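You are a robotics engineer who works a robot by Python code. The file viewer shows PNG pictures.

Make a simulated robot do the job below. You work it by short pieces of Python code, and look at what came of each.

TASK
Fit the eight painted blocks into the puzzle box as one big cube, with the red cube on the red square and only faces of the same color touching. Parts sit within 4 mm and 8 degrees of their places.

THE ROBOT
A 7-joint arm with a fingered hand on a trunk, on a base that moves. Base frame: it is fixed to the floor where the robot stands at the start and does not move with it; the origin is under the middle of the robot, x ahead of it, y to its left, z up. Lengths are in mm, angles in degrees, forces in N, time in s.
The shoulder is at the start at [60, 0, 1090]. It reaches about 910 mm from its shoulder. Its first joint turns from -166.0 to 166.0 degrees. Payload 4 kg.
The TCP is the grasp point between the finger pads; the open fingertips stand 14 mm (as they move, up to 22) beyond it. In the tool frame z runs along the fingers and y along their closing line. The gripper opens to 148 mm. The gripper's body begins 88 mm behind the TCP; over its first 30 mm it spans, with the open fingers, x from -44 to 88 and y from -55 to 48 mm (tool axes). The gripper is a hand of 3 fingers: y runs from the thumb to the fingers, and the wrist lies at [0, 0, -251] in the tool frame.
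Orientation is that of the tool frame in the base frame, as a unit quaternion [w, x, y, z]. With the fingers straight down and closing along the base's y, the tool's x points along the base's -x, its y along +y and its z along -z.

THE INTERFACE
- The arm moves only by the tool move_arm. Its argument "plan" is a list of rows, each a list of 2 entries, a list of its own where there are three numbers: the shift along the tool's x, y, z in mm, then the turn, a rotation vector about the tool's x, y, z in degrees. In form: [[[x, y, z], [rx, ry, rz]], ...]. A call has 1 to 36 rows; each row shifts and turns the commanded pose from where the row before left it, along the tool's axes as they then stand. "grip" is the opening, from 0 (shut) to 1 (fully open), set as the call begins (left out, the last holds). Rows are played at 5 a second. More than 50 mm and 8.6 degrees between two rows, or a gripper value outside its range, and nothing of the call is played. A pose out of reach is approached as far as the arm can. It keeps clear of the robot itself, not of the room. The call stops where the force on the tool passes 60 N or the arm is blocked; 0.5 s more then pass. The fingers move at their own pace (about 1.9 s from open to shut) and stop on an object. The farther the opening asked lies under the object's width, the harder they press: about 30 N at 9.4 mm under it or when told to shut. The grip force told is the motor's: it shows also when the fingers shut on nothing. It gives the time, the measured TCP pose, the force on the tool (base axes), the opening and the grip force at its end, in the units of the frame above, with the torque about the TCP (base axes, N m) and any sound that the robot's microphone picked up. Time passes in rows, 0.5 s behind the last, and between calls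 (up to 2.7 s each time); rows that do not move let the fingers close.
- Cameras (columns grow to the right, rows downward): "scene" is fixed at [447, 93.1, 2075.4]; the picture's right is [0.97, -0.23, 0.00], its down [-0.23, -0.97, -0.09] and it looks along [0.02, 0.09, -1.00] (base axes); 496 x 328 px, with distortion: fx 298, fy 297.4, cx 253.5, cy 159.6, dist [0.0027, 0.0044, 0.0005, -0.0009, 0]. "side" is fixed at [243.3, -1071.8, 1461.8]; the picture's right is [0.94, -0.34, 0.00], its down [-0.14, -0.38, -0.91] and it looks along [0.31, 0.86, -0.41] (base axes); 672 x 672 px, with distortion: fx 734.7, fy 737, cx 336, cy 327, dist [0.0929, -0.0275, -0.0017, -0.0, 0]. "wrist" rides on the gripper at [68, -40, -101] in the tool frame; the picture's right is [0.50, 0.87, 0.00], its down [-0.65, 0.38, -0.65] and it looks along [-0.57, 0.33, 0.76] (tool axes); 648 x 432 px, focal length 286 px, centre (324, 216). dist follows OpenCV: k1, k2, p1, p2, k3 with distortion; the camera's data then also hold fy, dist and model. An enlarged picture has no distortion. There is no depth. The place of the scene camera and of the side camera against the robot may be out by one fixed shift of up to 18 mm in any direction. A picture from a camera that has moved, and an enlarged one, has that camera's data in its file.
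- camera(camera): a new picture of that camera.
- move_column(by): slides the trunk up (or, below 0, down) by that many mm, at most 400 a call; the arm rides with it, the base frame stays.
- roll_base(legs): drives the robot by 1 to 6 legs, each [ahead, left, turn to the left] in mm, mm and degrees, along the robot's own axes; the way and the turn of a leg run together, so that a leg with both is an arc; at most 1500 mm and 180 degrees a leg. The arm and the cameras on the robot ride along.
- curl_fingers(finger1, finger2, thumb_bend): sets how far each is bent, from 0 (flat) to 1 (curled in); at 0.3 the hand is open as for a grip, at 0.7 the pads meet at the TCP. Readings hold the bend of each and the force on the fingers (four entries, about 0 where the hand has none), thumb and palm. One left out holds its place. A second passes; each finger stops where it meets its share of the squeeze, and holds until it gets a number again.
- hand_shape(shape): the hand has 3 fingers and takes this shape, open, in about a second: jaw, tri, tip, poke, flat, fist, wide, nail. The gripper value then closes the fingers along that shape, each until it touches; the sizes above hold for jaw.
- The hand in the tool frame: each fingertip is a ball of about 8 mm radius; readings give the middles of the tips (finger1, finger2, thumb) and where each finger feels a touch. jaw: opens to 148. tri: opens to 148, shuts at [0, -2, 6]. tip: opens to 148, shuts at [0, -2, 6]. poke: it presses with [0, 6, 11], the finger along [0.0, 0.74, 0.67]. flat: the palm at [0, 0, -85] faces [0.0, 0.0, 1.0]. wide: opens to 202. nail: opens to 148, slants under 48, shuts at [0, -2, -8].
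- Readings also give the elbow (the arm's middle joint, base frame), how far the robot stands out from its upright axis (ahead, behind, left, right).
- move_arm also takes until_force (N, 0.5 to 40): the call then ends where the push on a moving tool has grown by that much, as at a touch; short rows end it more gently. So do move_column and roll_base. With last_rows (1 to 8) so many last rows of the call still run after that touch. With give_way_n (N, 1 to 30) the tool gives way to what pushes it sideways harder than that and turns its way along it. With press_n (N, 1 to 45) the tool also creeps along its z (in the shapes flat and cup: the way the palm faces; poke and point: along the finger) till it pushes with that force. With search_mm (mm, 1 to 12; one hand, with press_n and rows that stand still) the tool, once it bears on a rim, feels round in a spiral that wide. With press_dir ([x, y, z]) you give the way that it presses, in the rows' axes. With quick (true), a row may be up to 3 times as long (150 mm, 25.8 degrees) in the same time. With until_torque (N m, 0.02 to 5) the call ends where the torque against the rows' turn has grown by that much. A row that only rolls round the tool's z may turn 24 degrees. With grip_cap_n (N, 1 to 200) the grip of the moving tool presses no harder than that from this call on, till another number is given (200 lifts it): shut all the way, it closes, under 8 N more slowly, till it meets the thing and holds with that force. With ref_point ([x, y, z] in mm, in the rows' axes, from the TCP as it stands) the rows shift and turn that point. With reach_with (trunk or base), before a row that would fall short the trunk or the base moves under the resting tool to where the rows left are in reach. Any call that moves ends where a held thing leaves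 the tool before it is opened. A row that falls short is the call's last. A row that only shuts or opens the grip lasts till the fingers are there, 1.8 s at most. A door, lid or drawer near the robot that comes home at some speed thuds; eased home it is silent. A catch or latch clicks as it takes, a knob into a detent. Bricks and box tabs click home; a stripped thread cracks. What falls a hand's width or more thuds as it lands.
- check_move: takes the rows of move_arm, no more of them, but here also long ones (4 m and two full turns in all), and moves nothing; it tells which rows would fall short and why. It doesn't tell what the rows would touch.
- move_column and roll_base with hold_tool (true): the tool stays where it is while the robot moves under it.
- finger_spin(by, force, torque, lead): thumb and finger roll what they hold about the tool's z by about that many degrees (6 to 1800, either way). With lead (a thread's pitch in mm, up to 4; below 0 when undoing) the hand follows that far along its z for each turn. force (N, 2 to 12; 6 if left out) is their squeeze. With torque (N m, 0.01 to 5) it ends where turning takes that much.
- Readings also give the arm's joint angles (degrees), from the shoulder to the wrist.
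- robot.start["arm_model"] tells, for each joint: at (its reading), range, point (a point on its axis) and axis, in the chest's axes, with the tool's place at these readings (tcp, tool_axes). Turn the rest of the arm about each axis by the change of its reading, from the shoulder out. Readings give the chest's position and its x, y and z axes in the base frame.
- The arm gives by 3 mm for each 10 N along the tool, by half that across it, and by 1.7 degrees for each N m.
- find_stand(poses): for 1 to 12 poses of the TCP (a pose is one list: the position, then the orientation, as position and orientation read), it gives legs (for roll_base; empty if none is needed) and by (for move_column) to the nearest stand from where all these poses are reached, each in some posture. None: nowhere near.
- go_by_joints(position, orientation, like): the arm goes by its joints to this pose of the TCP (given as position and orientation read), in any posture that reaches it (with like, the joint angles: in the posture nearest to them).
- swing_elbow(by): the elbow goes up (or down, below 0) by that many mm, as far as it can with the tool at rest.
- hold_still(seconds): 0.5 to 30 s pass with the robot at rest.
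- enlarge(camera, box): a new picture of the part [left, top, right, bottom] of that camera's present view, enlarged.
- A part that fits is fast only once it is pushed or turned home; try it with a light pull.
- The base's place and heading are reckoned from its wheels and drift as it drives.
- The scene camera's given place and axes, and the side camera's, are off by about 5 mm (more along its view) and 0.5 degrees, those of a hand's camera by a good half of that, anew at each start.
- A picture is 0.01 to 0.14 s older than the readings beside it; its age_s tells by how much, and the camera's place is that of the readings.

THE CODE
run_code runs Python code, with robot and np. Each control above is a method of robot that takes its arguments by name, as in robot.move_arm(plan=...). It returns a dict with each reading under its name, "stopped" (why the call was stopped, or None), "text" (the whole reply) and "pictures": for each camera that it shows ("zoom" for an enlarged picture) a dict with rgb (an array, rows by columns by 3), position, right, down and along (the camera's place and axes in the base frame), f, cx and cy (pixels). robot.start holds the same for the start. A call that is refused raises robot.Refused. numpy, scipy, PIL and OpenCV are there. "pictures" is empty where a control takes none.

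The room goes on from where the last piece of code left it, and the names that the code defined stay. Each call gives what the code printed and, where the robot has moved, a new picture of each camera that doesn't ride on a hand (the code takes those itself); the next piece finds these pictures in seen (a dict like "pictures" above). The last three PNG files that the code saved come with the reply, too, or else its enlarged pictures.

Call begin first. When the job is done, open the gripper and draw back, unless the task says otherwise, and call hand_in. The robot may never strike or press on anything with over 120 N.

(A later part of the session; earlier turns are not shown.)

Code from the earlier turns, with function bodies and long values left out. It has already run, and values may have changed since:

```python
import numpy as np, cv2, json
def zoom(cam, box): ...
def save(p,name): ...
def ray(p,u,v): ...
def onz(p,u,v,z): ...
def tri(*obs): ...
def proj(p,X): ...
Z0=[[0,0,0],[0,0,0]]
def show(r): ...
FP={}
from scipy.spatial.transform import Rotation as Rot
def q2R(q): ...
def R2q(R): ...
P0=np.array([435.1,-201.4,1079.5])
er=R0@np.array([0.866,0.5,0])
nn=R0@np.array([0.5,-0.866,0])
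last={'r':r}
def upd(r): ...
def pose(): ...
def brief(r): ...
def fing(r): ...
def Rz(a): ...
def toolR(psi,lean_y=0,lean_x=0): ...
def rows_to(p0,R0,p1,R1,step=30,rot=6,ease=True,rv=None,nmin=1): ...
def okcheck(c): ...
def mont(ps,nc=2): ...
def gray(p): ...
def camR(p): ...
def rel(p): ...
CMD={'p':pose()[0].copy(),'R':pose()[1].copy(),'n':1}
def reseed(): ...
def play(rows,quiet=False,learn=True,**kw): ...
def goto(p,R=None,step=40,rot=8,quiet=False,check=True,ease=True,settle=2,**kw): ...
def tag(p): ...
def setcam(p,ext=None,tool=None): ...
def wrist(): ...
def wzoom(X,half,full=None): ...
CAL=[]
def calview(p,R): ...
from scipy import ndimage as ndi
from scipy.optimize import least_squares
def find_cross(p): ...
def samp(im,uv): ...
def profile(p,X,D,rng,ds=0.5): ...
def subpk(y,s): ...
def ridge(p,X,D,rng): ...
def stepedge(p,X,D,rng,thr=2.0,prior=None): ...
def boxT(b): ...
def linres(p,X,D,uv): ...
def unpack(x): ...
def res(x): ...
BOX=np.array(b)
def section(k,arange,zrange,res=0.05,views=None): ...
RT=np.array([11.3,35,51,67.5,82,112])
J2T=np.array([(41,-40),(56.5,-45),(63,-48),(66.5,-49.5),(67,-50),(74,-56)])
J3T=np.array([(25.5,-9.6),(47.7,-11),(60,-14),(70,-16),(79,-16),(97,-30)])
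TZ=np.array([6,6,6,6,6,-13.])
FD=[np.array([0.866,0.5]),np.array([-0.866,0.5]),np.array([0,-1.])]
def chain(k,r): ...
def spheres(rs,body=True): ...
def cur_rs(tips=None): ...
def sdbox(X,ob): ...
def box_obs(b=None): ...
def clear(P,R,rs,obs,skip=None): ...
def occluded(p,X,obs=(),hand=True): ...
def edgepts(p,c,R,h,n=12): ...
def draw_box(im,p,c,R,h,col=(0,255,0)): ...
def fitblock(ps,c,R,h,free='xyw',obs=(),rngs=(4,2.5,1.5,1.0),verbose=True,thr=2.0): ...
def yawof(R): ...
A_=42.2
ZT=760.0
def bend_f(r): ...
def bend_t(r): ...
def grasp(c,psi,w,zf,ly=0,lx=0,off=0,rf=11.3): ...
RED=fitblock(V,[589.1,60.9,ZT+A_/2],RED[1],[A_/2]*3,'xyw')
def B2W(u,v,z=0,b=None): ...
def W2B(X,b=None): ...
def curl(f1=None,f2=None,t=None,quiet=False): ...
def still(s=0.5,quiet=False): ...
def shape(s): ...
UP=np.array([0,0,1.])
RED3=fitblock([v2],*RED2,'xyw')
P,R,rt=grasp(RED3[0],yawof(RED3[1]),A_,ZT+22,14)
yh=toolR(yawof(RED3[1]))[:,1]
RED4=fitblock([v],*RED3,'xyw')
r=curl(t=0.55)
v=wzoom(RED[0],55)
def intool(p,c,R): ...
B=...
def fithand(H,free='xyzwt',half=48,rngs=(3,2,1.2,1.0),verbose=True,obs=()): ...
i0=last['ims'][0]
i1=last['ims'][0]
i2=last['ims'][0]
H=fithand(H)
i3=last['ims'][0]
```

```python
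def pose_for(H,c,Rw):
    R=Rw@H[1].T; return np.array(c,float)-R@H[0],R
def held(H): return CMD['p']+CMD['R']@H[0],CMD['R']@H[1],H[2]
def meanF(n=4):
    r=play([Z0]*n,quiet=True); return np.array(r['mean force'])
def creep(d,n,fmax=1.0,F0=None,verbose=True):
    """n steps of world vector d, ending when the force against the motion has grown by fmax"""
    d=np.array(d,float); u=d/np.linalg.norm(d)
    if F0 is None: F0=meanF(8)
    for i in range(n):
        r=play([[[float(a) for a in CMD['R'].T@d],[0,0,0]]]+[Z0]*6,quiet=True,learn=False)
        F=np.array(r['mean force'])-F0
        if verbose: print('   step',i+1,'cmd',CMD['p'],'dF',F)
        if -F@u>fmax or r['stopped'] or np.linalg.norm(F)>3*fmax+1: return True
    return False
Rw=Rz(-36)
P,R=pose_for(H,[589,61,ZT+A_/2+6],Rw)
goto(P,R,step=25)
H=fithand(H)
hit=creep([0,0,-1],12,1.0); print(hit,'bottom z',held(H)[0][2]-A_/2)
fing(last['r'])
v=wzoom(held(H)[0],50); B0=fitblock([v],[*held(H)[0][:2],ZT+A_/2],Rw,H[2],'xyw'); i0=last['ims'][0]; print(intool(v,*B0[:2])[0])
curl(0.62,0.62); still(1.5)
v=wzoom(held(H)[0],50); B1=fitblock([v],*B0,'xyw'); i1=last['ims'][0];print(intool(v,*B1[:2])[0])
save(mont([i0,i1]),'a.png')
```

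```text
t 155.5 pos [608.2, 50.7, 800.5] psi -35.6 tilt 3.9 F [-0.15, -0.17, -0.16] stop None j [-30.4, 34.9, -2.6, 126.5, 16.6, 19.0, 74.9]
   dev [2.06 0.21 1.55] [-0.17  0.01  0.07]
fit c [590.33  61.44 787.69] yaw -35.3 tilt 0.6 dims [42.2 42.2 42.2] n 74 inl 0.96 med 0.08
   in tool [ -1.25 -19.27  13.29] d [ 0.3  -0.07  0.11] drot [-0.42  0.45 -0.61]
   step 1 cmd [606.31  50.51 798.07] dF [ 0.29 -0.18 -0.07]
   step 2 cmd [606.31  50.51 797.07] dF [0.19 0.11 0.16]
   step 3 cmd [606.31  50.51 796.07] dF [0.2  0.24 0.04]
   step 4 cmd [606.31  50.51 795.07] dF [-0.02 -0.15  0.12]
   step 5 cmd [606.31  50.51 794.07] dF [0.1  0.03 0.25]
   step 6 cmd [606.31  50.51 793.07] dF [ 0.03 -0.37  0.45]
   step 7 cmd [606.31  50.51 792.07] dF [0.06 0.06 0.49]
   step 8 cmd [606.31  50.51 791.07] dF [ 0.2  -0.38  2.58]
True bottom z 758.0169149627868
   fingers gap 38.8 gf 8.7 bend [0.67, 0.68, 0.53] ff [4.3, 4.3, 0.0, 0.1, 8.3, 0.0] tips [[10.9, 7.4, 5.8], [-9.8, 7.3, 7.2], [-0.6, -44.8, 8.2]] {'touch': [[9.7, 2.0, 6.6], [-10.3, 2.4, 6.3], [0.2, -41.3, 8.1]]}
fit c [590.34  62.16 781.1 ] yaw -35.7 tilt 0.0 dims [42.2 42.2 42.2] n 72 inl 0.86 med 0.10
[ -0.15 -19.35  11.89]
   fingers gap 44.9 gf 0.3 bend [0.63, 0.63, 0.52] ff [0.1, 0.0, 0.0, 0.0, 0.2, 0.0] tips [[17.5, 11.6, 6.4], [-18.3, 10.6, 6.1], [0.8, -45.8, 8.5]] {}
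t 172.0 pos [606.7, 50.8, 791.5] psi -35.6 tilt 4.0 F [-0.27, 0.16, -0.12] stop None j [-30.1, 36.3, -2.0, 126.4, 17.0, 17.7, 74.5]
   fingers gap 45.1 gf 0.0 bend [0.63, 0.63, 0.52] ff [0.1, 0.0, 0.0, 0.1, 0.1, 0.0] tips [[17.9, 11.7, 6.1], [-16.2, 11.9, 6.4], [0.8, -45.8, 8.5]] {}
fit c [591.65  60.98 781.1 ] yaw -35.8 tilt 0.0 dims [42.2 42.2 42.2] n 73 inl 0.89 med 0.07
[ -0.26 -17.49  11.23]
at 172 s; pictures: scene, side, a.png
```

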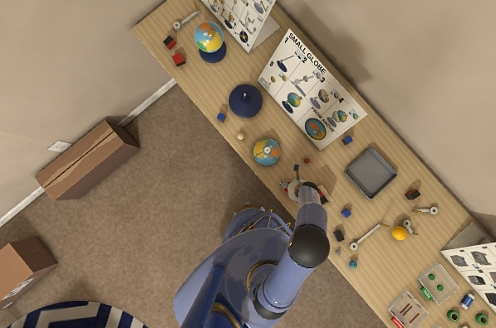

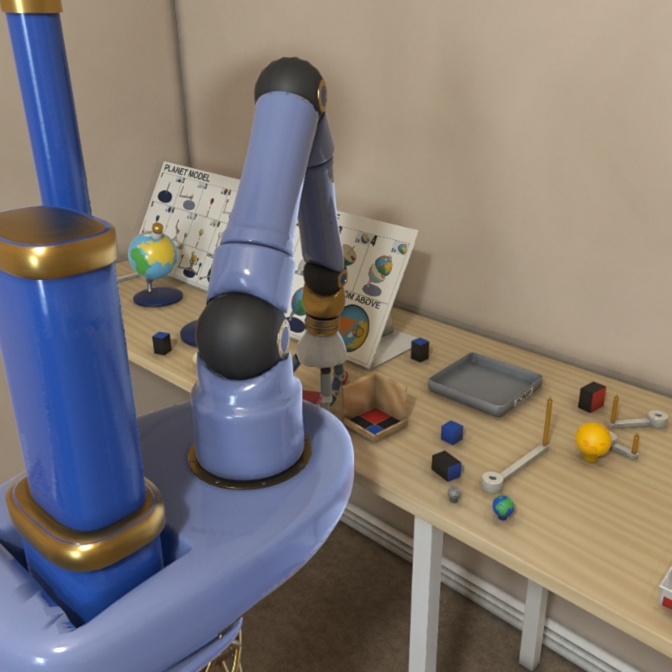

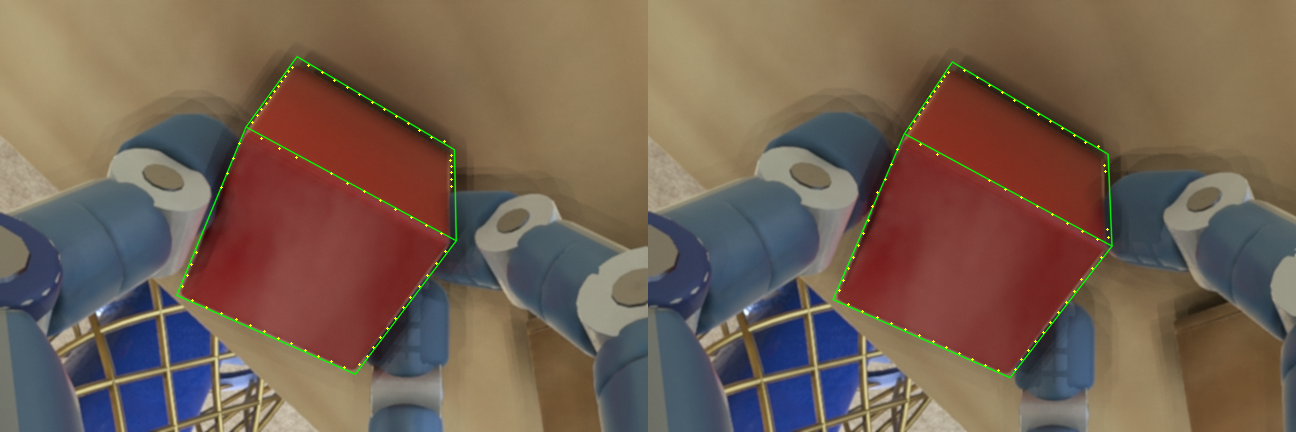

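```python
RND=0.42
yh=toolR(-36)[:,1]
goto(CMD['p']-yh*2,step=3,quiet=True); goto(CMD['p']+UP*25,step=8,quiet=True); goto(CMD['p']+UP*60,quiet=True)
v=wzoom(B1[0],50); RED=fitblock([v],*B1,'xyw')
def tipr():
    t=np.array(last['r']['fingertips']); return np.c_[np.hypot(t[:,0],t[:,1]),t[:,2]].ravel()
for cap in (8,12):
    play([Z0],grip_cap_n=cap,quiet=True); shape('jaw'); still(1,True)
    curl(0.68,0.68,0.4,True); print(cap,tipr())
    for i in range(3): still(1,True); print('  ',tipr(),last['r']['bend'])
    for t in (0.45,0.5,0.55,0.5,0.47,0.45,0.4):
        curl(t=t,quiet=True); a=tipr()[4:]; still(1,True); print(cap,t,a,tipr(),last['r']['bend'])
```

```text
fit c [591.43  61.6  781.1 ] yaw -35.4 tilt 0.0 dims [42.2 42.2 42.2] n 83 inl 0.96 med 0.07
8 [64.   12.1  61.51 11.4  84.5   3.9 ]
   [40.89 13.   38.7  13.5  76.2   5.9 ] [0.5, 0.52, 0.36]
   [20.89  9.9  17.34  9.4  66.    6.  ] [0.62, 0.63, 0.41]
   [13.09  5.6  11.46  6.2  66.    6.  ] [0.68, 0.68, 0.41]
8 0.45 [54.1  6.1] [13.09  5.6  11.46  6.2  54.1   6.1 ] [0.68, 0.68, 0.45]
8 0.5 [45.01  6.7 ] [13.09  5.6  11.46  6.2  45.01  6.7 ] [0.68, 0.68, 0.5]
8 0.55 [36.01  5.7 ] [13.09  5.6  11.46  6.2  36.01  5.7 ] [0.68, 0.68, 0.55]
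8 0.5 [44.7  6. ] [13.09  5.6  11.46  6.2  44.7   6.  ] [0.68, 0.68, 0.5]
8 0.47 [50.2  5.4] [13.09  5.6  11.46  6.2  50.2   5.4 ] [0.68, 0.68, 0.47]
8 0.45 [54.   5.8] [13.09  5.6  11.46  6.2  54.    5.8 ] [0.68, 0.68, 0.45]
8 0.4 [64.4  5.7] [13.09  5.6  11.46  6.2  64.91  5.5 ] [0.68, 0.68, 0.41]
12 [54.45 11.7  54.06 12.5  80.1   5.2 ]
   [25.28  9.   24.32  9.8  65.6   5.3 ] [0.59, 0.6, 0.41]
   [11.26  6.8  11.29  6.   65.6   5.3 ] [0.68, 0.68, 0.41]
   [11.26  6.8  11.29  6.   65.6   5.3 ] [0.68, 0.68, 0.41]
12 0.45 [55.   5.9] [11.26  6.8  11.29  6.   55.    5.9 ] [0.68, 0.68, 0.45]
12 0.5 [45.21  6.1 ] [11.26  6.8  11.29  6.   45.21  6.1 ] [0.68, 0.68, 0.5]
12 0.55 [36.1  5.9] [11.26  6.8  11.29  6.   36.1   5.9 ] [0.68, 0.68, 0.55]
12 0.5 [44.9  5.3] [11.26  6.8  11.29  6.   44.9   5.3 ] [0.68, 0.68, 0.5]
12 0.47 [51.3  6.2] [11.26  6.8  11.29  6.   51.3   6.2 ] [0.68, 0.68, 0.47]
12 0.45 [53.8  6.3] [11.26  6.8  11.29  6.   53.8   6.3 ] [0.68, 0.68, 0.45]
12 0.4 [64.2  6.4] [11.26  6.8  11.29  6.   65.    4.9 ] [0.68, 0.68, 0.42]
at 215 s; pictures: scene, side, 306_zoom.png
```

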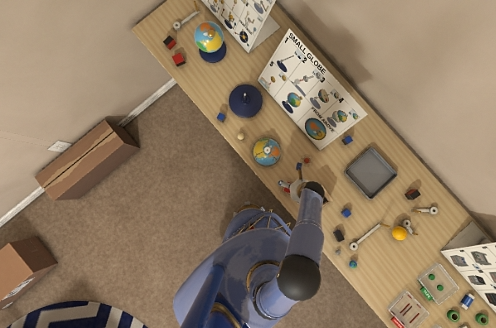

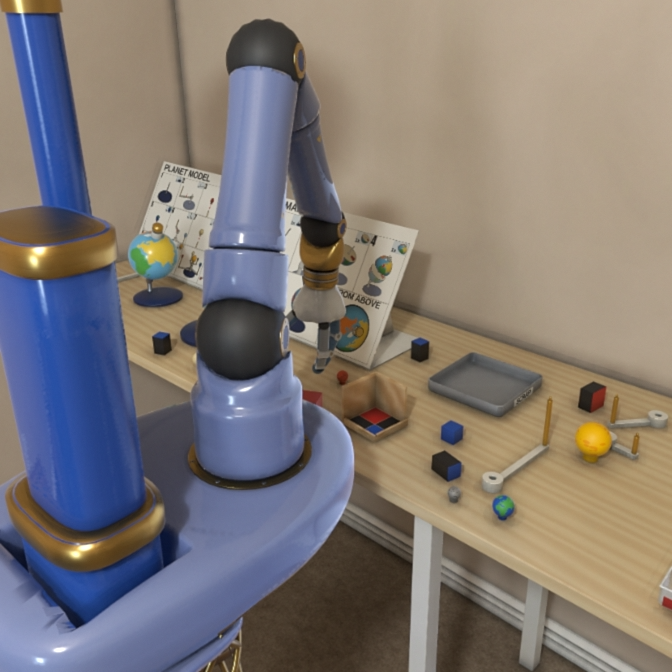

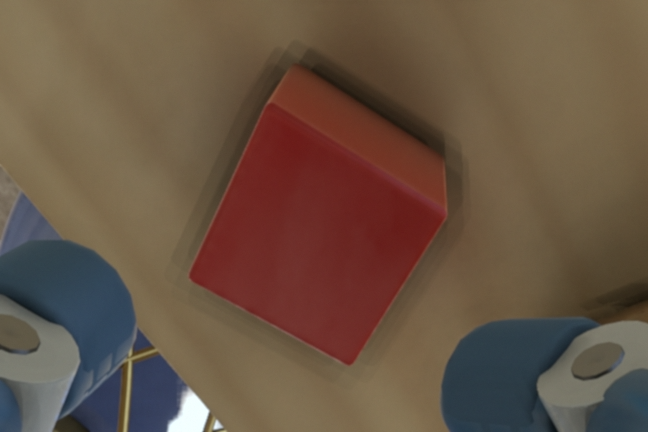

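```python
def bend_t(r): return float(np.interp(r,[8,15.5,22.5,29.6,36,45,50.5,54.2,65,73.5,83],[0.70,0.655,0.62,0.58,0.55,0.50,0.47,0.45,0.40,0.375,0.30]))
p=FP[0.38][0]
for uv in [(145,250),(232,322)]:
    o_,d=ray(p,*uv); t=((P0+nn*10-o_)@nn)/(d@nn); X=o_+d*t-P0; print(X@er-5.3,-X[2]-7.8)
def blk(u,v,z,dims,b=None):
    return (B2W(u,v,z,b),Rz((BOX if b is None else b)[3]),np.array(dims,float)/2)
def leanR(psi,az,ang):
    """tool heading psi, wrist leaning by ang toward world azimuth az"""
    ax=np.cross(UP,[np.cos(np.radians(az)),np.sin(np.radians(az)),0])
    return Rot.from_rotvec(np.radians(ang)*ax).as_matrix()@toolR(psi)
def tipof(rs,k): return chain(k,rs[k])[-1]
def pushclear(R,rs,k,t0,t1,Bk0,Bk1,obs,n=4):
    m=99;who=None
    for s in np.linspace(0,1,n):
        t=t0*(1-s)+t1*s; P=t-R@tipof(rs,k); o=dict(obs); o['blk']=(Bk0[0]*(1-s)+Bk1[0]*s,Bk0[1],Bk0[2])
        c=clear(P,R,rs,o,skip={'blk':[k*10+3]})
        for nme,(d,i) in c.items():
            if nme=='blk' and i//10==k: d+=4
            if d<m: m,who=d,(nme,i)
    return m,who
res_=[]
B0_=blk(-21.5,6,21,[42]*3);B1_=blk(-21.5,-22.2,21,[42]*3)
t0=B2W(-19,6+29,22);t1=B2W(-19,-22.2+29,22)
for name,rs,k in [('poke',['curl','curl','poke'],2),('f2',[82,11.3,82],1),('f2w',[112,11.3,112],1),('thumb',[112,112,11.3],2),('th45',['curl','curl',35],2)]:
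    rr=[]
    for dpsi in range(0,360,15):
        for az in range(0,181,22):
            for ang in (15,25,35,45):
                R=leanR(BOX[3]+dpsi,BOX[3]+az,ang)
                m,who=pushclear(R,rs,k,t0,t1,B0_,B1_,box_obs(),2); rr.append((round(m,1),dpsi,az,ang,who))
    rr.sort(key=lambda a:(-min(a[0],5)+a[3]*0.02)); print(name); [print('  ',a) for a in rr[:10]]
```

```text
61.66866463380278 -46.86289622142867
35.388718057802805 -24.94852965706359
poke
   (5.0, 195, 44, 25, ('rimV', 23))
   (5.0, 195, 66, 25, ('rimV', 23))
   (5.0, 300, 22, 25, ('rimV', 23))
   (5.0, 315, 44, 25, ('rimV', 23))
   (5.0, 180, 66, 35, ('rimV', 23))
   (5.0, 195, 44, 35, ('rimV', 23))
   (5.0, 195, 66, 35, ('rimV', 23))
   (5.0, 195, 88, 35, ('rimV', 23))
   (5.0, 285, 0, 35, ('rimV', 23))
   (5.0, 285, 22, 35, ('rimV', 23))
f2
   (5.0, 150, 22, 15, ('rimV', 13))
   (5.0, 150, 44, 15, ('rimV', 13))
   (5.0, 150, 66, 15, ('rimV', 13))
   (5.0, 150, 88, 15, ('rimV', 13))
   (5.0, 150, 110, 15, ('rimV', 13))
   (5.0, 165, 66, 15, ('rimV', 13))
   (5.0, 165, 88, 15, ('rimV', 13))
   (5.0, 165, 110, 15, ('rimV', 13))
   (5.0, 150, 44, 25, ('rimV', 13))
   (5.0, 150, 66, 25, ('rimV', 13))
f2w
   (5.0, 135, 22, 15, ('rimV', 13))
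   (5.0, 135, 44, 15, ('rimV', 13))
   (5.0, 135, 66, 15, ('rimV', 13))
   (5.0, 135, 88, 15, ('rimV', 13))
   (5.0, 135, 110, 15, ('rimV', 13))
   (5.0, 135, 132, 15, ('rimV', 13))
   (5.0, 150, 0, 15, ('rimV', 13))
   (5.0, 150, 22, 15, ('rimV', 13))
   (5.0, 150, 44, 15, ('rimV', 13))
   (5.0, 150, 66, 15, ('rimV', 13))
thumb
   (5.0, 255, 22, 15, ('rimV', 23))
   (5.0, 255, 44, 15, ('rimV', 23))
   (5.0, 255, 66, 15, ('rimV', 23))
   (5.0, 255, 88, 15, ('rimV', 23))
   (5.0, 255, 110, 15, ('rimV', 23))
   (5.0, 255, 132, 15, ('rimV', 23))
   (5.0, 270, 0, 15, ('rimV', 23))
   (5.0, 270, 22, 15, ('rimV', 23))
   (5.0, 270, 44, 15, ('rimV', 23))
   (5.0, 270, 66, 15, ('rimV', 23))
th45
   (5.0, 180, 110, 25, ('rimV', 23))
   (5.0, 180, 132, 25, ('rimV', 23))
   (5.0, 195, 132, 25, ('rimV', 23))
   (5.0, 195, 154, 25, ('rimV', 23))
   (4.7, 195, 154, 15, ('blk', 22))
   (4.8, 0, 44, 25, ('blk', 22))
   (5.0, 0, 66, 35, ('rimV', 23))
   (5.0, 15, 66, 35, ('rimV', 23))
   (5.0, 165, 88, 35, ('rimV', 23))
   (5.0, 165, 110, 35, ('rimV', 23))
at 215 s; pictures: none, as the robot has not moved
```

```python
def chain(k,r):
    if r=='curl': pts=[(38,-88),(64,-47),(37,-25),(17.5,-30)]
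    elif r=='poke': pts=[(38,-88),(30,-39),(10,-9),(-5.5,5.5)]
    else:
        f=lambda T:np.interp(r,RT,T)
        pts=[(38,-88),(f(J2T[:,0]),f(J2T[:,1])),(f(J3T[:,0]),f(J3T[:,1])),(r,f(TZ))]
    return np.array([[*(FD[k]*a),z] for a,z in pts])
def waitf(maxs=6):
    prev=None
    for i in range(int(maxs/0.5)):
        r=still(0.5,True); t=np.array(r['fingertips'])
        if prev is not None and np.abs(t-prev).max()<0.3: break
        prev=t
    return r
def nearyaw(R,psi):
    y=yawof(R); return y+90*np.round((psi-y)/90)
def approach(B,psi,w,hf,ly=0,lx=0,off=0,obs=(),fb=0.68,topen=10,zt=None,hover=55):
    """come down round block B with the two fingers at face psi; returns the refined block"""
    zt=B[0][2]-B[2][2]
    rf=float(np.interp(fb,[0.66,0.68,0.70],[15,11.3,8]))
    psi=nearyaw(B[1],psi); P,R,rt=grasp(B[0],psi,w,zt+hf,ly,lx,off,rf); yh=toolR(psi)[:,1]
    curl(fb,fb,bend_t(rt+topen),True); waitf()
    goto(P+yh*4+UP*hover,R,quiet=True)
    v=wzoom(B[0],50); B=fitblock([v],*B,'xyw',obs=obs,rngs=(6,4,2.5,1.5,1)); ims=[last['ims'][0]]
    psi=nearyaw(B[1],psi); P,R,rt=grasp(B[0],psi,w,zt+hf,ly,lx,off,rf); yh=toolR(psi)[:,1]
    goto(P+yh*4+UP*25,R,step=15,quiet=True); goto(P+yh*4,R,step=10); fing(last['r'])
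    v=wzoom(B[0],50); B2=fitblock([v],*B,'xyw',obs=obs); ims.append(last['ims'][0])
    last['grasp']=dict(psi=psi,w=w,zf=zt+hf,ly=ly,lx=lx,off=off,rf=rf,rt=rt); last['ims']=ims
    return (0.5*(B[0]+B2[0]),B2[1],B2[2])
def pinch(B,press=1.0):
    g=last['grasp']; psi=nearyaw(B[1],g['psi']); P,R,rt=grasp(B[0],psi,g['w'],g['zf'],g['ly'],g['lx'],g['off'],g['rf']); yh=toolR(psi)[:,1]
    goto(P-yh*press,R,step=2,quiet=True)
    curl(t=bend_t(rt+2),quiet=True)
    curl(t=bend_t(rt-16),quiet=True); still(1.5)
    H=(CMD['R'].T@(B[0]+yh*0.5-CMD['p']),CMD['R'].T@B[1],B[2])
    return fithand(H,rngs=(4,3,2,1.2,1))
play([Z0],grip_cap_n=8,quiet=True)
RED=approach(RED,-36,A_,27,ly=8); ims=last['ims']
H=pinch(RED); ims+=last['ims']
goto(CMD['p']+UP*15,step=5,quiet=True); goto(CMD['p']+UP*85,step=25); fing(last['r'])
H=fithand(H,rngs=(4,3,2,1.2,1)); ims+=last['ims']
save(mont(ims),'a.png')
```

```text
fit c [590.69  61.56 781.1 ] yaw -35.7 tilt 0.0 dims [42.2 42.2 42.2] n 84 inl 0.93 med 0.09
t 220.7 pos [614.1, 45.5, 792.2] psi -35.7 tilt 8.2 F [0.01, 0.22, 0.21] stop None j [-22.8, 36.3, 1.3, 126.2, 23.0, 19.3, 64.3]
   dev [ 0.39  0.48 -1.53] [ 0.18  0.12 -0.05]
   fingers gap 56.2 gf 0.0 bend [0.68, 0.68, 0.42] ff [0.1, 0.0, 0.0, 0.0, 0.1, 0.0] tips [[9.2, 6.5, 6.8], [-9.8, 5.6, 6.0], [0.1, -65.0, 4.9]] {}
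fit c [591.23  61.69 781.1 ] yaw -35.4 tilt 0.0 dims [42.2 42.2 42.2] n 81 inl 0.84 med 0.12
t 225.5 pos [609.0, 46.9, 794.1] psi -35.7 tilt 8.1 F [-0.12, -0.09, 1.29] stop None j [-23.6, 36.2, 1.2, 126.3, 23.1, 19.3, 65.0]
   fingers gap 40.1 gf 7.0 bend [0.68, 0.68, 0.49] ff [3.0, 3.8, 0.0, 0.0, 6.9, 0.1] tips [[10.5, 7.0, 5.5], [-10.4, 7.1, 7.0], [0.0, -46.6, 6.0]] {'touch': [[10.1, 1.2, 7.1], [-10.1, 1.0, 7.8], [0.0, -42.2, 6.1]]}
fit c [592.18  60.34 781.03] yaw -35.9 tilt 1.4 dims [42.2 42.2 42.2] n 73 inl 0.99 med 0.05
   in tool [  0.14 -19.46  15.76] d [0.03 1.38 0.07] drot [ 0.94 -0.96  0.4 ]
t 228.7 pos [609.2, 49.1, 893.5] psi -35.7 tilt 8.2 F [-0.26, -0.23, 0.11] stop None j [-29.1, 20.6, -4.9, 126.1, 17.5, 34.9, 72.4]
   dev [-0.63  1.07 -0.24] [ 0.16  0.1  -0.25]
   fingers gap 40.1 gf 6.9 bend [0.68, 0.67, 0.49] ff [3.2, 3.5, 0.0, 0.1, 6.6, 0.0] tips [[10.5, 7.0, 5.5], [-10.4, 7.1, 7.0], [0.0, -46.6, 6.0]] {'touch': [[9.8, 1.1, 7.5], [-9.6, 1.9, 7.1], [0.8, -41.8, 5.9]]}
fit c [592.59  61.2  880.35] yaw -36.4 tilt 2.1 dims [42.2 42.2 42.2] n 72 inl 0.93 med 0.05
   in tool [  0.1  -19.41  16.25] d [-0.04  0.05  0.49] drot [0.94 1.48 0.4 ]
at 229 s; pictures: scene, side, a.png
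```

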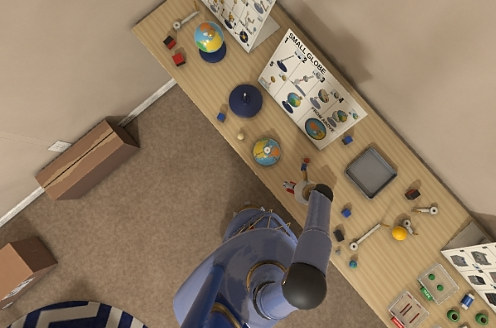

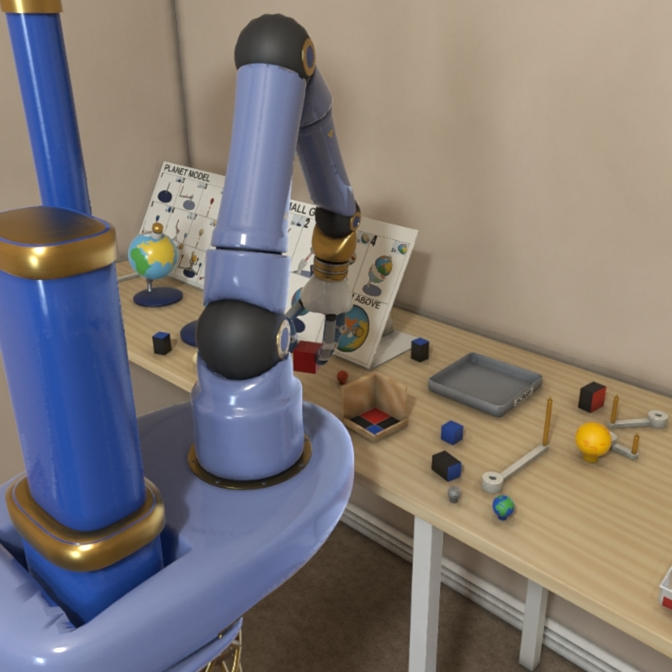

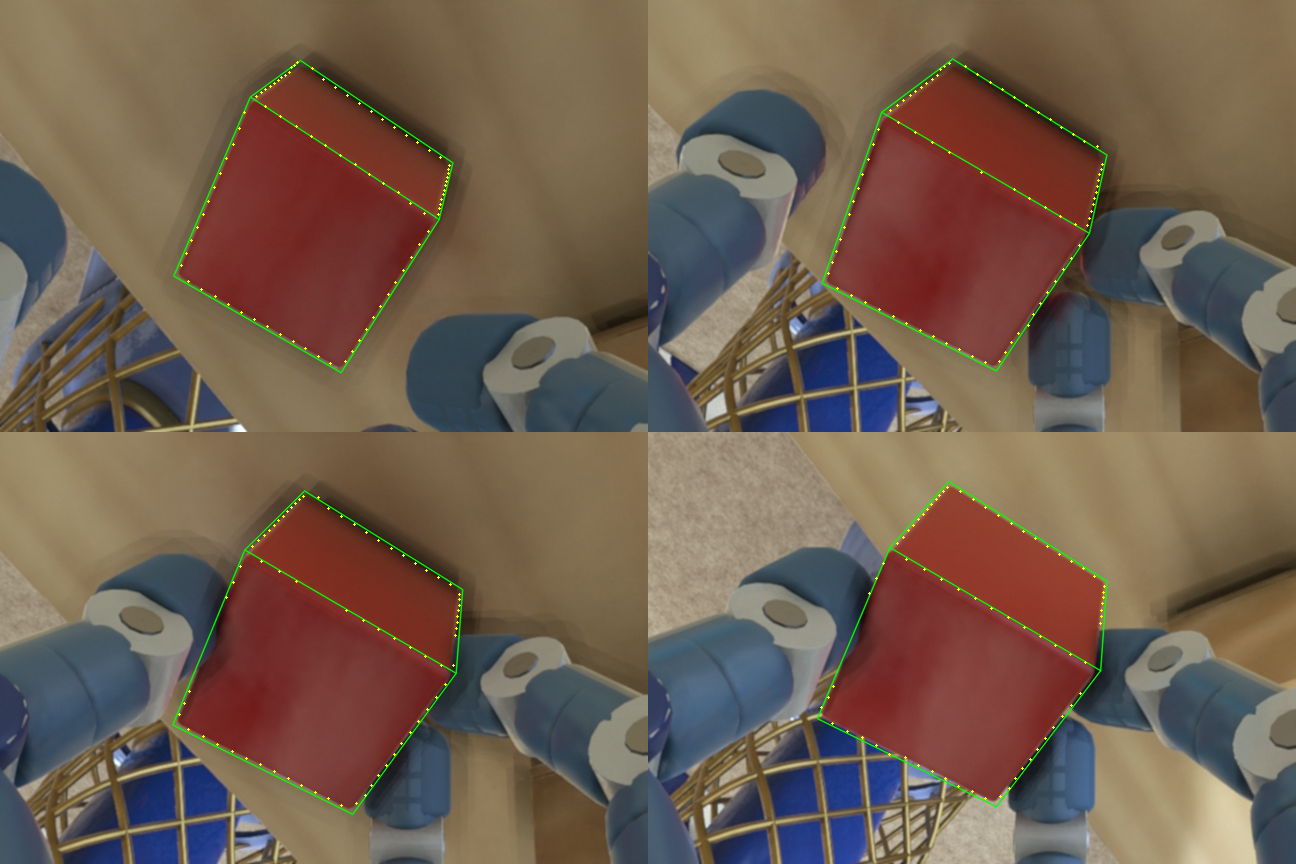

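```python
def seg(a,b,kind,n=10): 
    a=np.array(a,float);b=np.array(b,float); s=np.linspace(0,1,n)[:,None]
    return [(x,(b-a)/np.linalg.norm(b-a),kind) for x in a*(1-s)+b*s]
SEG=[]
for sw in (0,1):
    f=(lambda u,v,z:(u,v,z)) if sw==0 else (lambda u,v,z:(v,u,z))
    SEG+=seg(f(-38,0,0),f(-3,0,0),1,12)+seg(f(3,0,0),f(24,0,0),1,10)
    SEG+=seg(f(-38,32.2,7),f(26,32.2,7),0,14)+seg(f(-38,35.4,6.9),f(26,35.4,6.9),0,14)
    SEG+=seg(f(-38,-49.1,69.8),f(26,-49.1,69.8),0,14)+seg(f(-38,-43.3,66),f(26,-43.3,66),0,14)+seg(f(-38,-46.2,70),f(26,-46.2,70),0,8)
SX=np.array([s[0] for s in SEG]);SD=np.array([s[1] for s in SEG]);SK=np.array([s[2] for s in SEG])
def fitbox(ps,b,obs=(),coarse=0,verbose=True,zfree=False):
    b=np.array(b,float)
    def vis(p,b):
        o,Rb=boxT(b); X=o+SX@Rb.T
        walls=[(c,R,h-np.array([1,1,3.]))for n,(c,R,h) in box_obs(b).items() if n.startswith('wall')]
        occ=occluded(p,X+[0,0,0.0],list(obs)); 
        occ|=occluded(p,X,[(c,R,h) for n,(c,R,h) in box_obs(b).items() if n.startswith('wall')],False)&(SX[:,2]<60)
        return ~occ
    if coarse:
        G=[]
        for p in ps:
            im=p['rgb'].astype(np.float32); ppm=p['f']/((b[:3]-p['position'])@p['along']); sg=max(1,0.4*ppm)
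            gx=ndi.gaussian_filter(im,(sg,sg,0),order=(0,1,0));gy=ndi.gaussian_filter(im,(sg,sg,0),order=(1,0,0))
            rd=-ndi.gaussian_laplace(im[...,1],sg*1.3)*sg*sg
            G.append((p,gx*sg,gy*sg,rd,vis(p,b)))
        best=(-1,None)
        g=np.arange(-coarse,coarse+.01,0.6); DX,DY=[a.ravel() for a in np.meshgrid(g,g)]
        for dw in np.arange(-coarse*0.4,coarse*0.4+.01,0.6):
            Rb=Rz(b[3]+dw); sc_=0
            for p,gx,gy,rd,m in G:
                X=b[:3]+SX[m]@Rb.T; t=proj(p,X+SD[m]@Rb.T)-proj(p,X); t/=np.linalg.norm(t,axis=1)[:,None]
                XX=X[None]+np.stack([DX,DY,0*DX],1)[:,None]; uv=proj(p,XX.reshape(-1,3)).reshape(len(DX),-1,2)
                ins=(uv[...,0]>0)&(uv[...,0]<gx.shape[1])&(uv[...,1]>0)&(uv[...,1]<gx.shape[0])
                e=np.linalg.norm(samp(gx,uv)*-t[None,:,1:2]+samp(gy,uv)*t[None,:,0:1],axis=2)
                e=np.where(SK[m][None]==1,np.clip(samp(rd,uv),0,12),np.minimum(e,8)); sc_=sc_+(e*ins).sum(1)
            i=np.argmax(sc_)
            if sc_[i]>best[0]: best=(sc_[i],b+[DX[i],DY[i],0,dw])
        b=best[1]
    for rg in (1.4,1.0,0.8):
        M=[];o,Rb=boxT(b)
        for p in ps:
            m=vis(p,b); ppm=p['f']/((o-p['position'])@p['along']); X=o+SX@Rb.T;D=SD@Rb.T
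            u1,n,ok1=ridge(p,X,D,max(3,2*rg*ppm)); u0,n,ok0=stepedge(p,X,D,max(2.5,rg*ppm),thr=1.5)
            uv=np.where(SK[:,None]==1,u1,u0); ok=m&np.where(SK==1,ok1,ok0); M.append((p,ok,uv[ok],ppm))
        def mk(x): return b+[x[0],x[1],x[3] if zfree else 0,x[2]]
        def f(x):
            o,Rb=boxT(mk(x)); return np.concatenate([linres(p,o+SX[ok]@Rb.T,SD[ok]@Rb.T,uv)/ppm for p,ok,uv,ppm in M]+[x*0.01])
        S=least_squares(f,np.zeros(4),loss='cauchy',f_scale=0.2); b=mk(S.x)
    e=S.fun[:-4]; ims=[];o,Rb=boxT(b)
    for p,ok,uv,ppm in M:
        im=p['rgb'].copy()
        for a in proj(p,o+SX[vis(p,b)]@Rb.T): cv2.circle(im,(int(a[0]),int(a[1])),2,(0,255,0),1)
        for a in uv: cv2.circle(im,(int(a[0]),int(a[1])),1,(255,255,0),-1)
        ims.append(im)
    last['ims']=ims
    if verbose: print('box',b,'n',len(e),'inl %.2f med %.2f'%(np.mean(abs(e)<0.4),np.median(abs(e))))
    return b
def Rblk(H,k=0,tilt=0,b=None):
    """world rotation for the held block: box-aligned, nearest to having the tool y along box azimuth k; tilt leans its top that way"""
    yaw=(BOX if b is None else b)[3]; Rt=toolR(yaw+k); Rw=Rt@H[1]
    Rb=Rz(yaw); M=Rb.T@Rw; Mr=np.zeros((3,3))
    for j in range(3): i=np.argmax(abs(M[:,j])); Mr[i,j]=np.sign(M[i,j])
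    return Rot.from_rotvec(np.radians(tilt)*Rt[:,0]).as_matrix()@Rb@Mr
for tilt in (0,2,4):
    P,R=pose_for(H,B2W(-19.5,6.5+21*np.sin(np.radians(tilt)),21.1+21*np.sin(np.radians(tilt))),Rblk(H,90,tilt))
    print(tilt,[clear(P+UP*z,R,cur_rs(),box_obs())['wallL'] for z in (0,10,20,30,40)],clear(P,R,cur_rs(),box_obs()))
P,R=pose_for(H,B2W(-19.5,7.2,21.8),Rblk(H,90,2))
goto(P+UP*110,R)
v=wzoom(B2W(0,0,40),75); b1=fitbox([v],BOX,[held(H)],coarse=4); ims=last['ims']
for p in CAL[:3]: fitbox([p],BOX+[2,-1,0,1],coarse=4)
H=fithand(H); ims+=last['ims']
save(mont(ims),'a.png')
```

```text
0 [(5.0, 21), (5.3, 21), (6.0, 21), (10.1, 22), (13.8, 23)] {'wallR': (0.0, 2), 'wallL': (5.0, 21), 'rimU': (33.5, 13), 'rimV': (11.5, 3), 'floor': (18.5, 3), 'table': (26.7, -1)}
2 [(7.4, 21), (7.4, 21), (8.4, 21), (12.3, 22), (15.6, 23)] {'wallR': (1.0, 2), 'wallL': (7.4, 21), 'rimU': (33.4, 13), 'rimV': (11.3, 3), 'floor': (18.3, 3), 'table': (26.5, -1)}
4 [(9.3, 21), (9.3, 21), (10.9, 21), (14.3, 22), (17.3, 23)] {'wallR': (2.0, 2), 'wallL': (9.3, 21), 'rimU': (33.2, 13), 'rimV': (11.1, 3), 'floor': (18.1, 3), 'table': (26.3, -1)}
t 230.6 pos [717.4, -38.5, 912.9] psi -67.9 tilt 8.0 F [-0.13, -0.22, -0.61] stop None j [-17.5, 19.3, -16.1, 123.9, 21.4, 38.7, 80.0]
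   dev [-0.34  1.17 -0.5 ] [-0.08 -0.12  0.14]
box [688.9  -19.48 768.25 201.03] n 82 inl 0.90 med 0.12
box [688.92 -19.96 768.25 201.15] n 161 inl 0.92 med 0.07
box [688.97 -19.99 768.25 201.07] n 141 inl 0.94 med 0.08
box [688.9  -20.03 768.25 201.1 ] n 150 inl 0.94 med 0.08
fit c [709.43 -19.19 899.79] yaw -68.5 tilt 3.5 dims [42.2 42.2 42.2] n 70 inl 0.91 med 0.08
   in tool [ -0.12 -19.71  16.23] d [-0.22 -0.31 -0.02] drot [-0.48  3.04 -0.53]
at 231 s; pictures: scene, side, a.png
```

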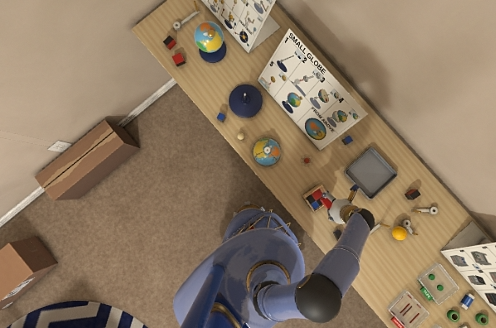

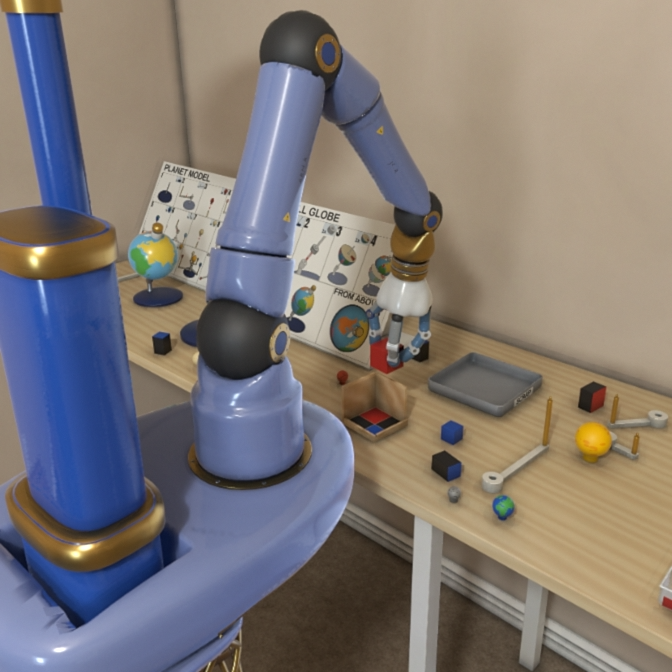

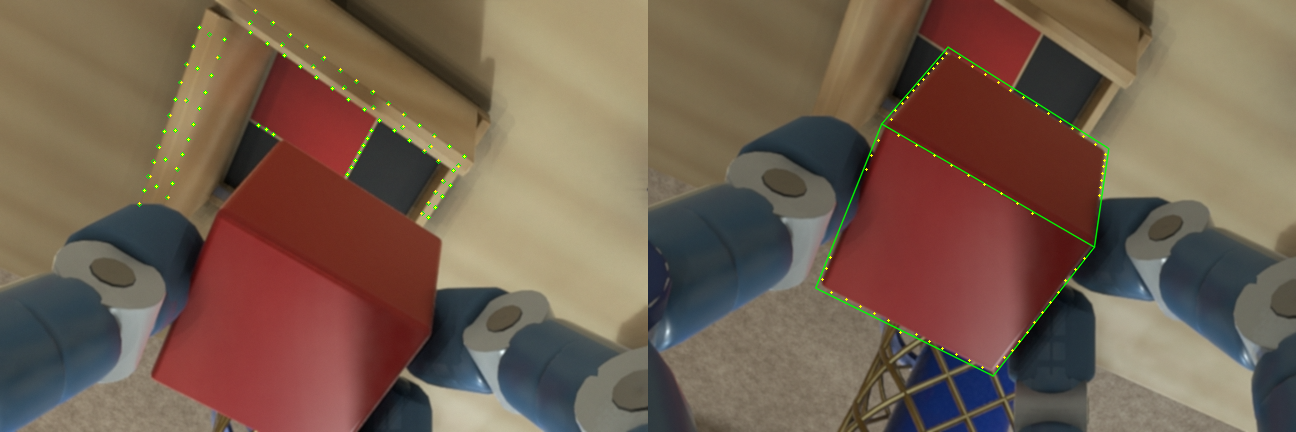

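```python
def squareH(H,keep_y=False):
    """drop the in-hand turns about tool y and z (the two fingers fix them), keep the lean about x"""
    M=H[1]; Mr=np.zeros((3,3))
    for j in range(3): i=np.argmax(abs(M[:,j])); Mr[i,j]=np.sign(M[i,j])
    rv=Rot.from_matrix(M@Mr.T).as_rotvec(); print('   in-hand turn',np.degrees(rv))
    return (H[0],Rot.from_rotvec([rv[0],rv[1] if keep_y else 0,0]).as_matrix()@Mr,H[2])
def rep(B,b=None,name=''):
    c=W2B(B[0],b); Rb=Rz((BOX if b is None else b)[3]); M=Rb.T@B[1]
    Mr=np.zeros((3,3))
    for j in range(3): i=np.argmax(abs(M[:,j])); Mr[i,j]=np.sign(M[i,j])
    e=np.abs(M)@B[2]
    print(name,'in box: c',c,'turn',np.degrees(Rot.from_matrix(M@Mr.T).as_rotvec()),'u',np.array([c[0]-e[0],c[0]+e[0]]),'v',np.array([c[1]-e[1],c[1]+e[1]]),'z',np.array([c[2]-e[2],c[2]+e[2]]))
H=fithand(squareH(H),'xyz')
tgt=B2W(-18,7.0,21.8); Rw=Rblk(H,90,2)
P,R=pose_for(H,tgt,Rw); print(clear(P,R,cur_rs(),box_obs()))
goto(P+UP*80+B2W(2,0,0)-B2W(0,0,0),R,quiet=True)
goto(P+UP*45+B2W(1,0,0)-B2W(0,0,0),R,step=12,quiet=True); print(last['r']['mean force'])
goto(P+UP*12,R,step=8); fing(last['r'])
v=wzoom(B2W(-10,0,40),70); b1=fitbox([v],BOX,[held(H)],coarse=2); ims=last['ims']
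H2=fithand(H,'xyz',obs=list(box_obs().values())[:2]); ims+=last['ims']
rep((v['tool'][0]+v['tool'][1]@H2[0],v['tool'][1]@H2[1],H2[2]),b1)
save(mont(ims+[zoom('side',[320,340,432,452])]),'a.png')
```

```text
in-hand turn [-6.58  3.53  0.43]
fit c [709.9  -19.2  900.42] yaw -67.9 tilt 1.4 dims [42.2 42.2 42.2] n 71 inl 0.87 med 0.11
   in tool [  0.32 -19.62  15.58] d [ 0.43  0.1  -0.65] drot [-0.  0.  0.]
{'wallR': (2.6, 2), 'wallL': (7.5, 21), 'rimU': (30.9, 13), 'rimV': (10.4, 3), 'floor': (17.4, 3), 'table': (25.7, -1)}
[-0.17, -0.31, -0.4]
t 235.1 pos [715.1, -40.4, 813.2] psi -68.7 tilt 8.5 F [-0.28, -0.39, -0.63] stop None j [-9.1, 33.2, -7.1, 126.3, 33.5, 22.7, 67.3]
   dev [-0.67  0.05 -1.33] [-0.06  0.01  0.15]
   fingers gap 40.0 gf 6.2 bend [0.68, 0.67, 0.49] ff [3.2, 3.3, 0.0, 0.0, 6.6, 0.0] tips [[10.5, 7.0, 5.5], [-10.4, 7.1, 7.0], [0.0, -46.6, 6.0]] {'touch': [[10.6, 1.0, 6.6], [-9.8, 0.7, 6.7], [0.4, -41.8, 5.7]]}
box [690.3  -22.01 768.25 201.26] n 40 inl 0.80 med 0.12
fit c [708.49 -20.12 801.9 ] yaw -68.7 tilt 1.9 dims [42.2 42.2 42.2] n 29 inl 0.97 med 0.07
   in tool [  0.85 -19.65  15.27] d [ 0.53 -0.03 -0.31] drot [-0.  0.  0.]
 in box: c [-17.64   4.83  33.64] turn [-1.94  0.07  0.04] u [-38.78   3.51] v [-16.99  26.65] z [11.82 55.47]
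at 235 s; pictures: scene, side, a.png
```

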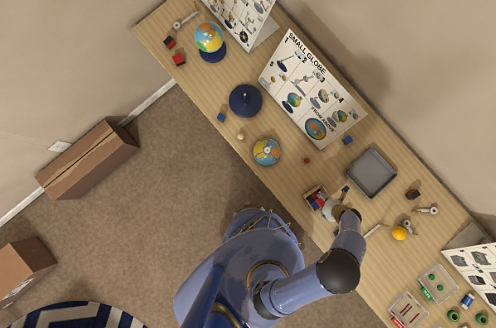

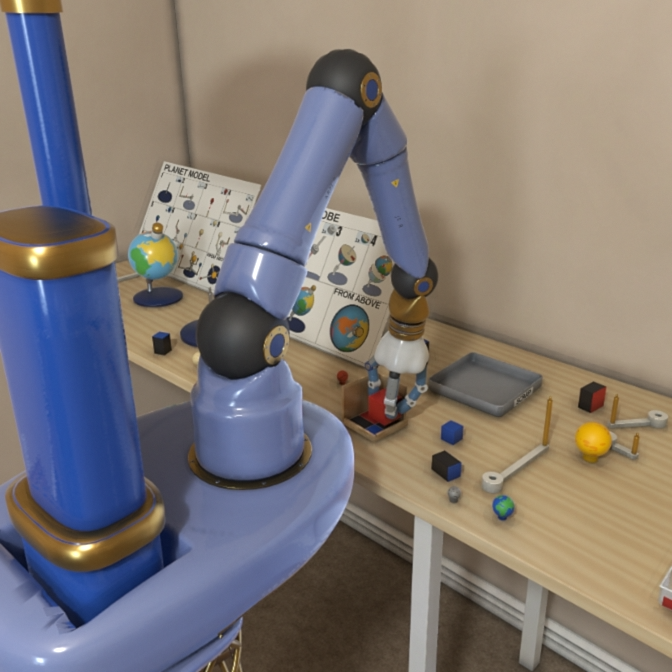

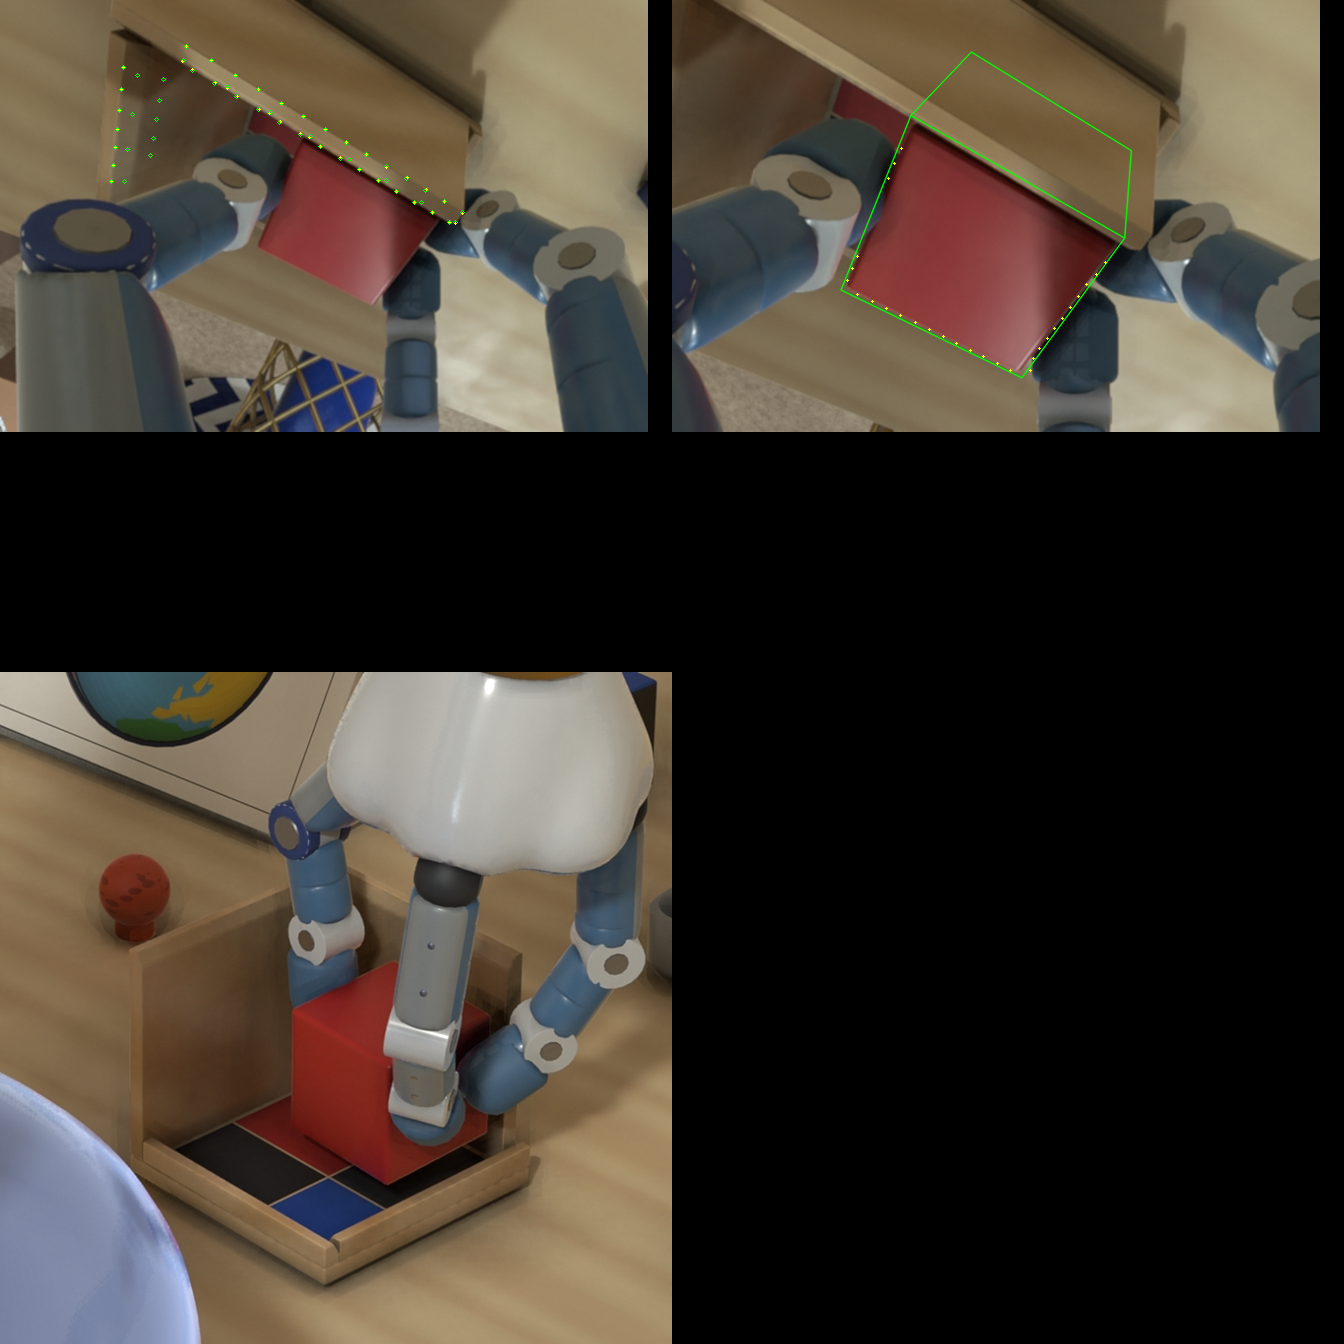

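```python
U_=lambda: Rz(BOX[3])[:,0]
V_=lambda: Rz(BOX[3])[:,1]
F0=meanF(10)
goto(CMD['p']-UP*8,step=3,quiet=True); print(meanF(6)-F0)
hit=creep([0,0,-1],8,1.0,F0); rep(held(H)); fing(last['r'])
s_a=zoom('side',[320,340,432,452])
if hit:
    goto(CMD['p']+UP*0.5,quiet=True)
    curl(0.64,0.64,0.47); still(1)
s_b=zoom('side',[320,340,432,452])
save(mont([s_a,s_b]),'a.png')
```

```text
[ 0.   -0.03  0.07]
   step 1 cmd [715.6  -40.37 805.43] dF [ 0.07 -0.12  0.27]
   step 2 cmd [715.6  -40.37 804.43] dF [ 0.34 -0.06 -0.03]
   step 3 cmd [715.6  -40.37 803.43] dF [0.3  0.11 0.19]
   step 4 cmd [715.6  -40.37 802.43] dF [ 0.52 -0.04  0.33]
   step 5 cmd [715.6  -40.37 801.43] dF [0.77 0.59 1.71]
 in box: c [-17.86   6.87  20.7 ] turn [-1.99 -0.    0.03] u [-38.97   3.25] v [-14.96  28.7 ] z [-1.13 42.52]
   fingers gap 40.0 gf 7.2 bend [0.68, 0.68, 0.49] ff [3.2, 3.8, 0.0, 0.0, 7.1, 0.0] tips [[10.5, 7.0, 5.5], [-9.9, 6.8, 5.5], [0.0, -46.6, 6.0]] {'touch': [[9.6, 0.4, 7.0], [-10.3, 1.2, 7.6], [-0.3, -42.2, 6.2]]}
   fingers gap 47.5 gf 0.4 bend [0.64, 0.64, 0.47] ff [0.1, 0.1, 0.1, 0.0, 0.2, 0.0] tips [[15.9, 9.3, 5.8], [-15.6, 8.7, 5.7], [0.6, -50.0, 6.2]] {}
t 250.1 pos [717.1, -41.0, 802.1] psi -68.6 tilt 8.6 F [-0.16, 0.22, -0.33] stop None j [-8.0, 35.2, -5.7, 126.0, 34.6, 20.9, 66.0]
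   fingers gap 47.8 gf 0.3 bend [0.64, 0.64, 0.47] ff [0.1, 0.0, 0.0, 0.0, 0.2, 0.0] tips [[16.9, 9.1, 6.2], [-16.7, 10.5, 6.3], [0.6, -50.0, 6.2]] {}
at 250 s; pictures: scene, side, a.png
```

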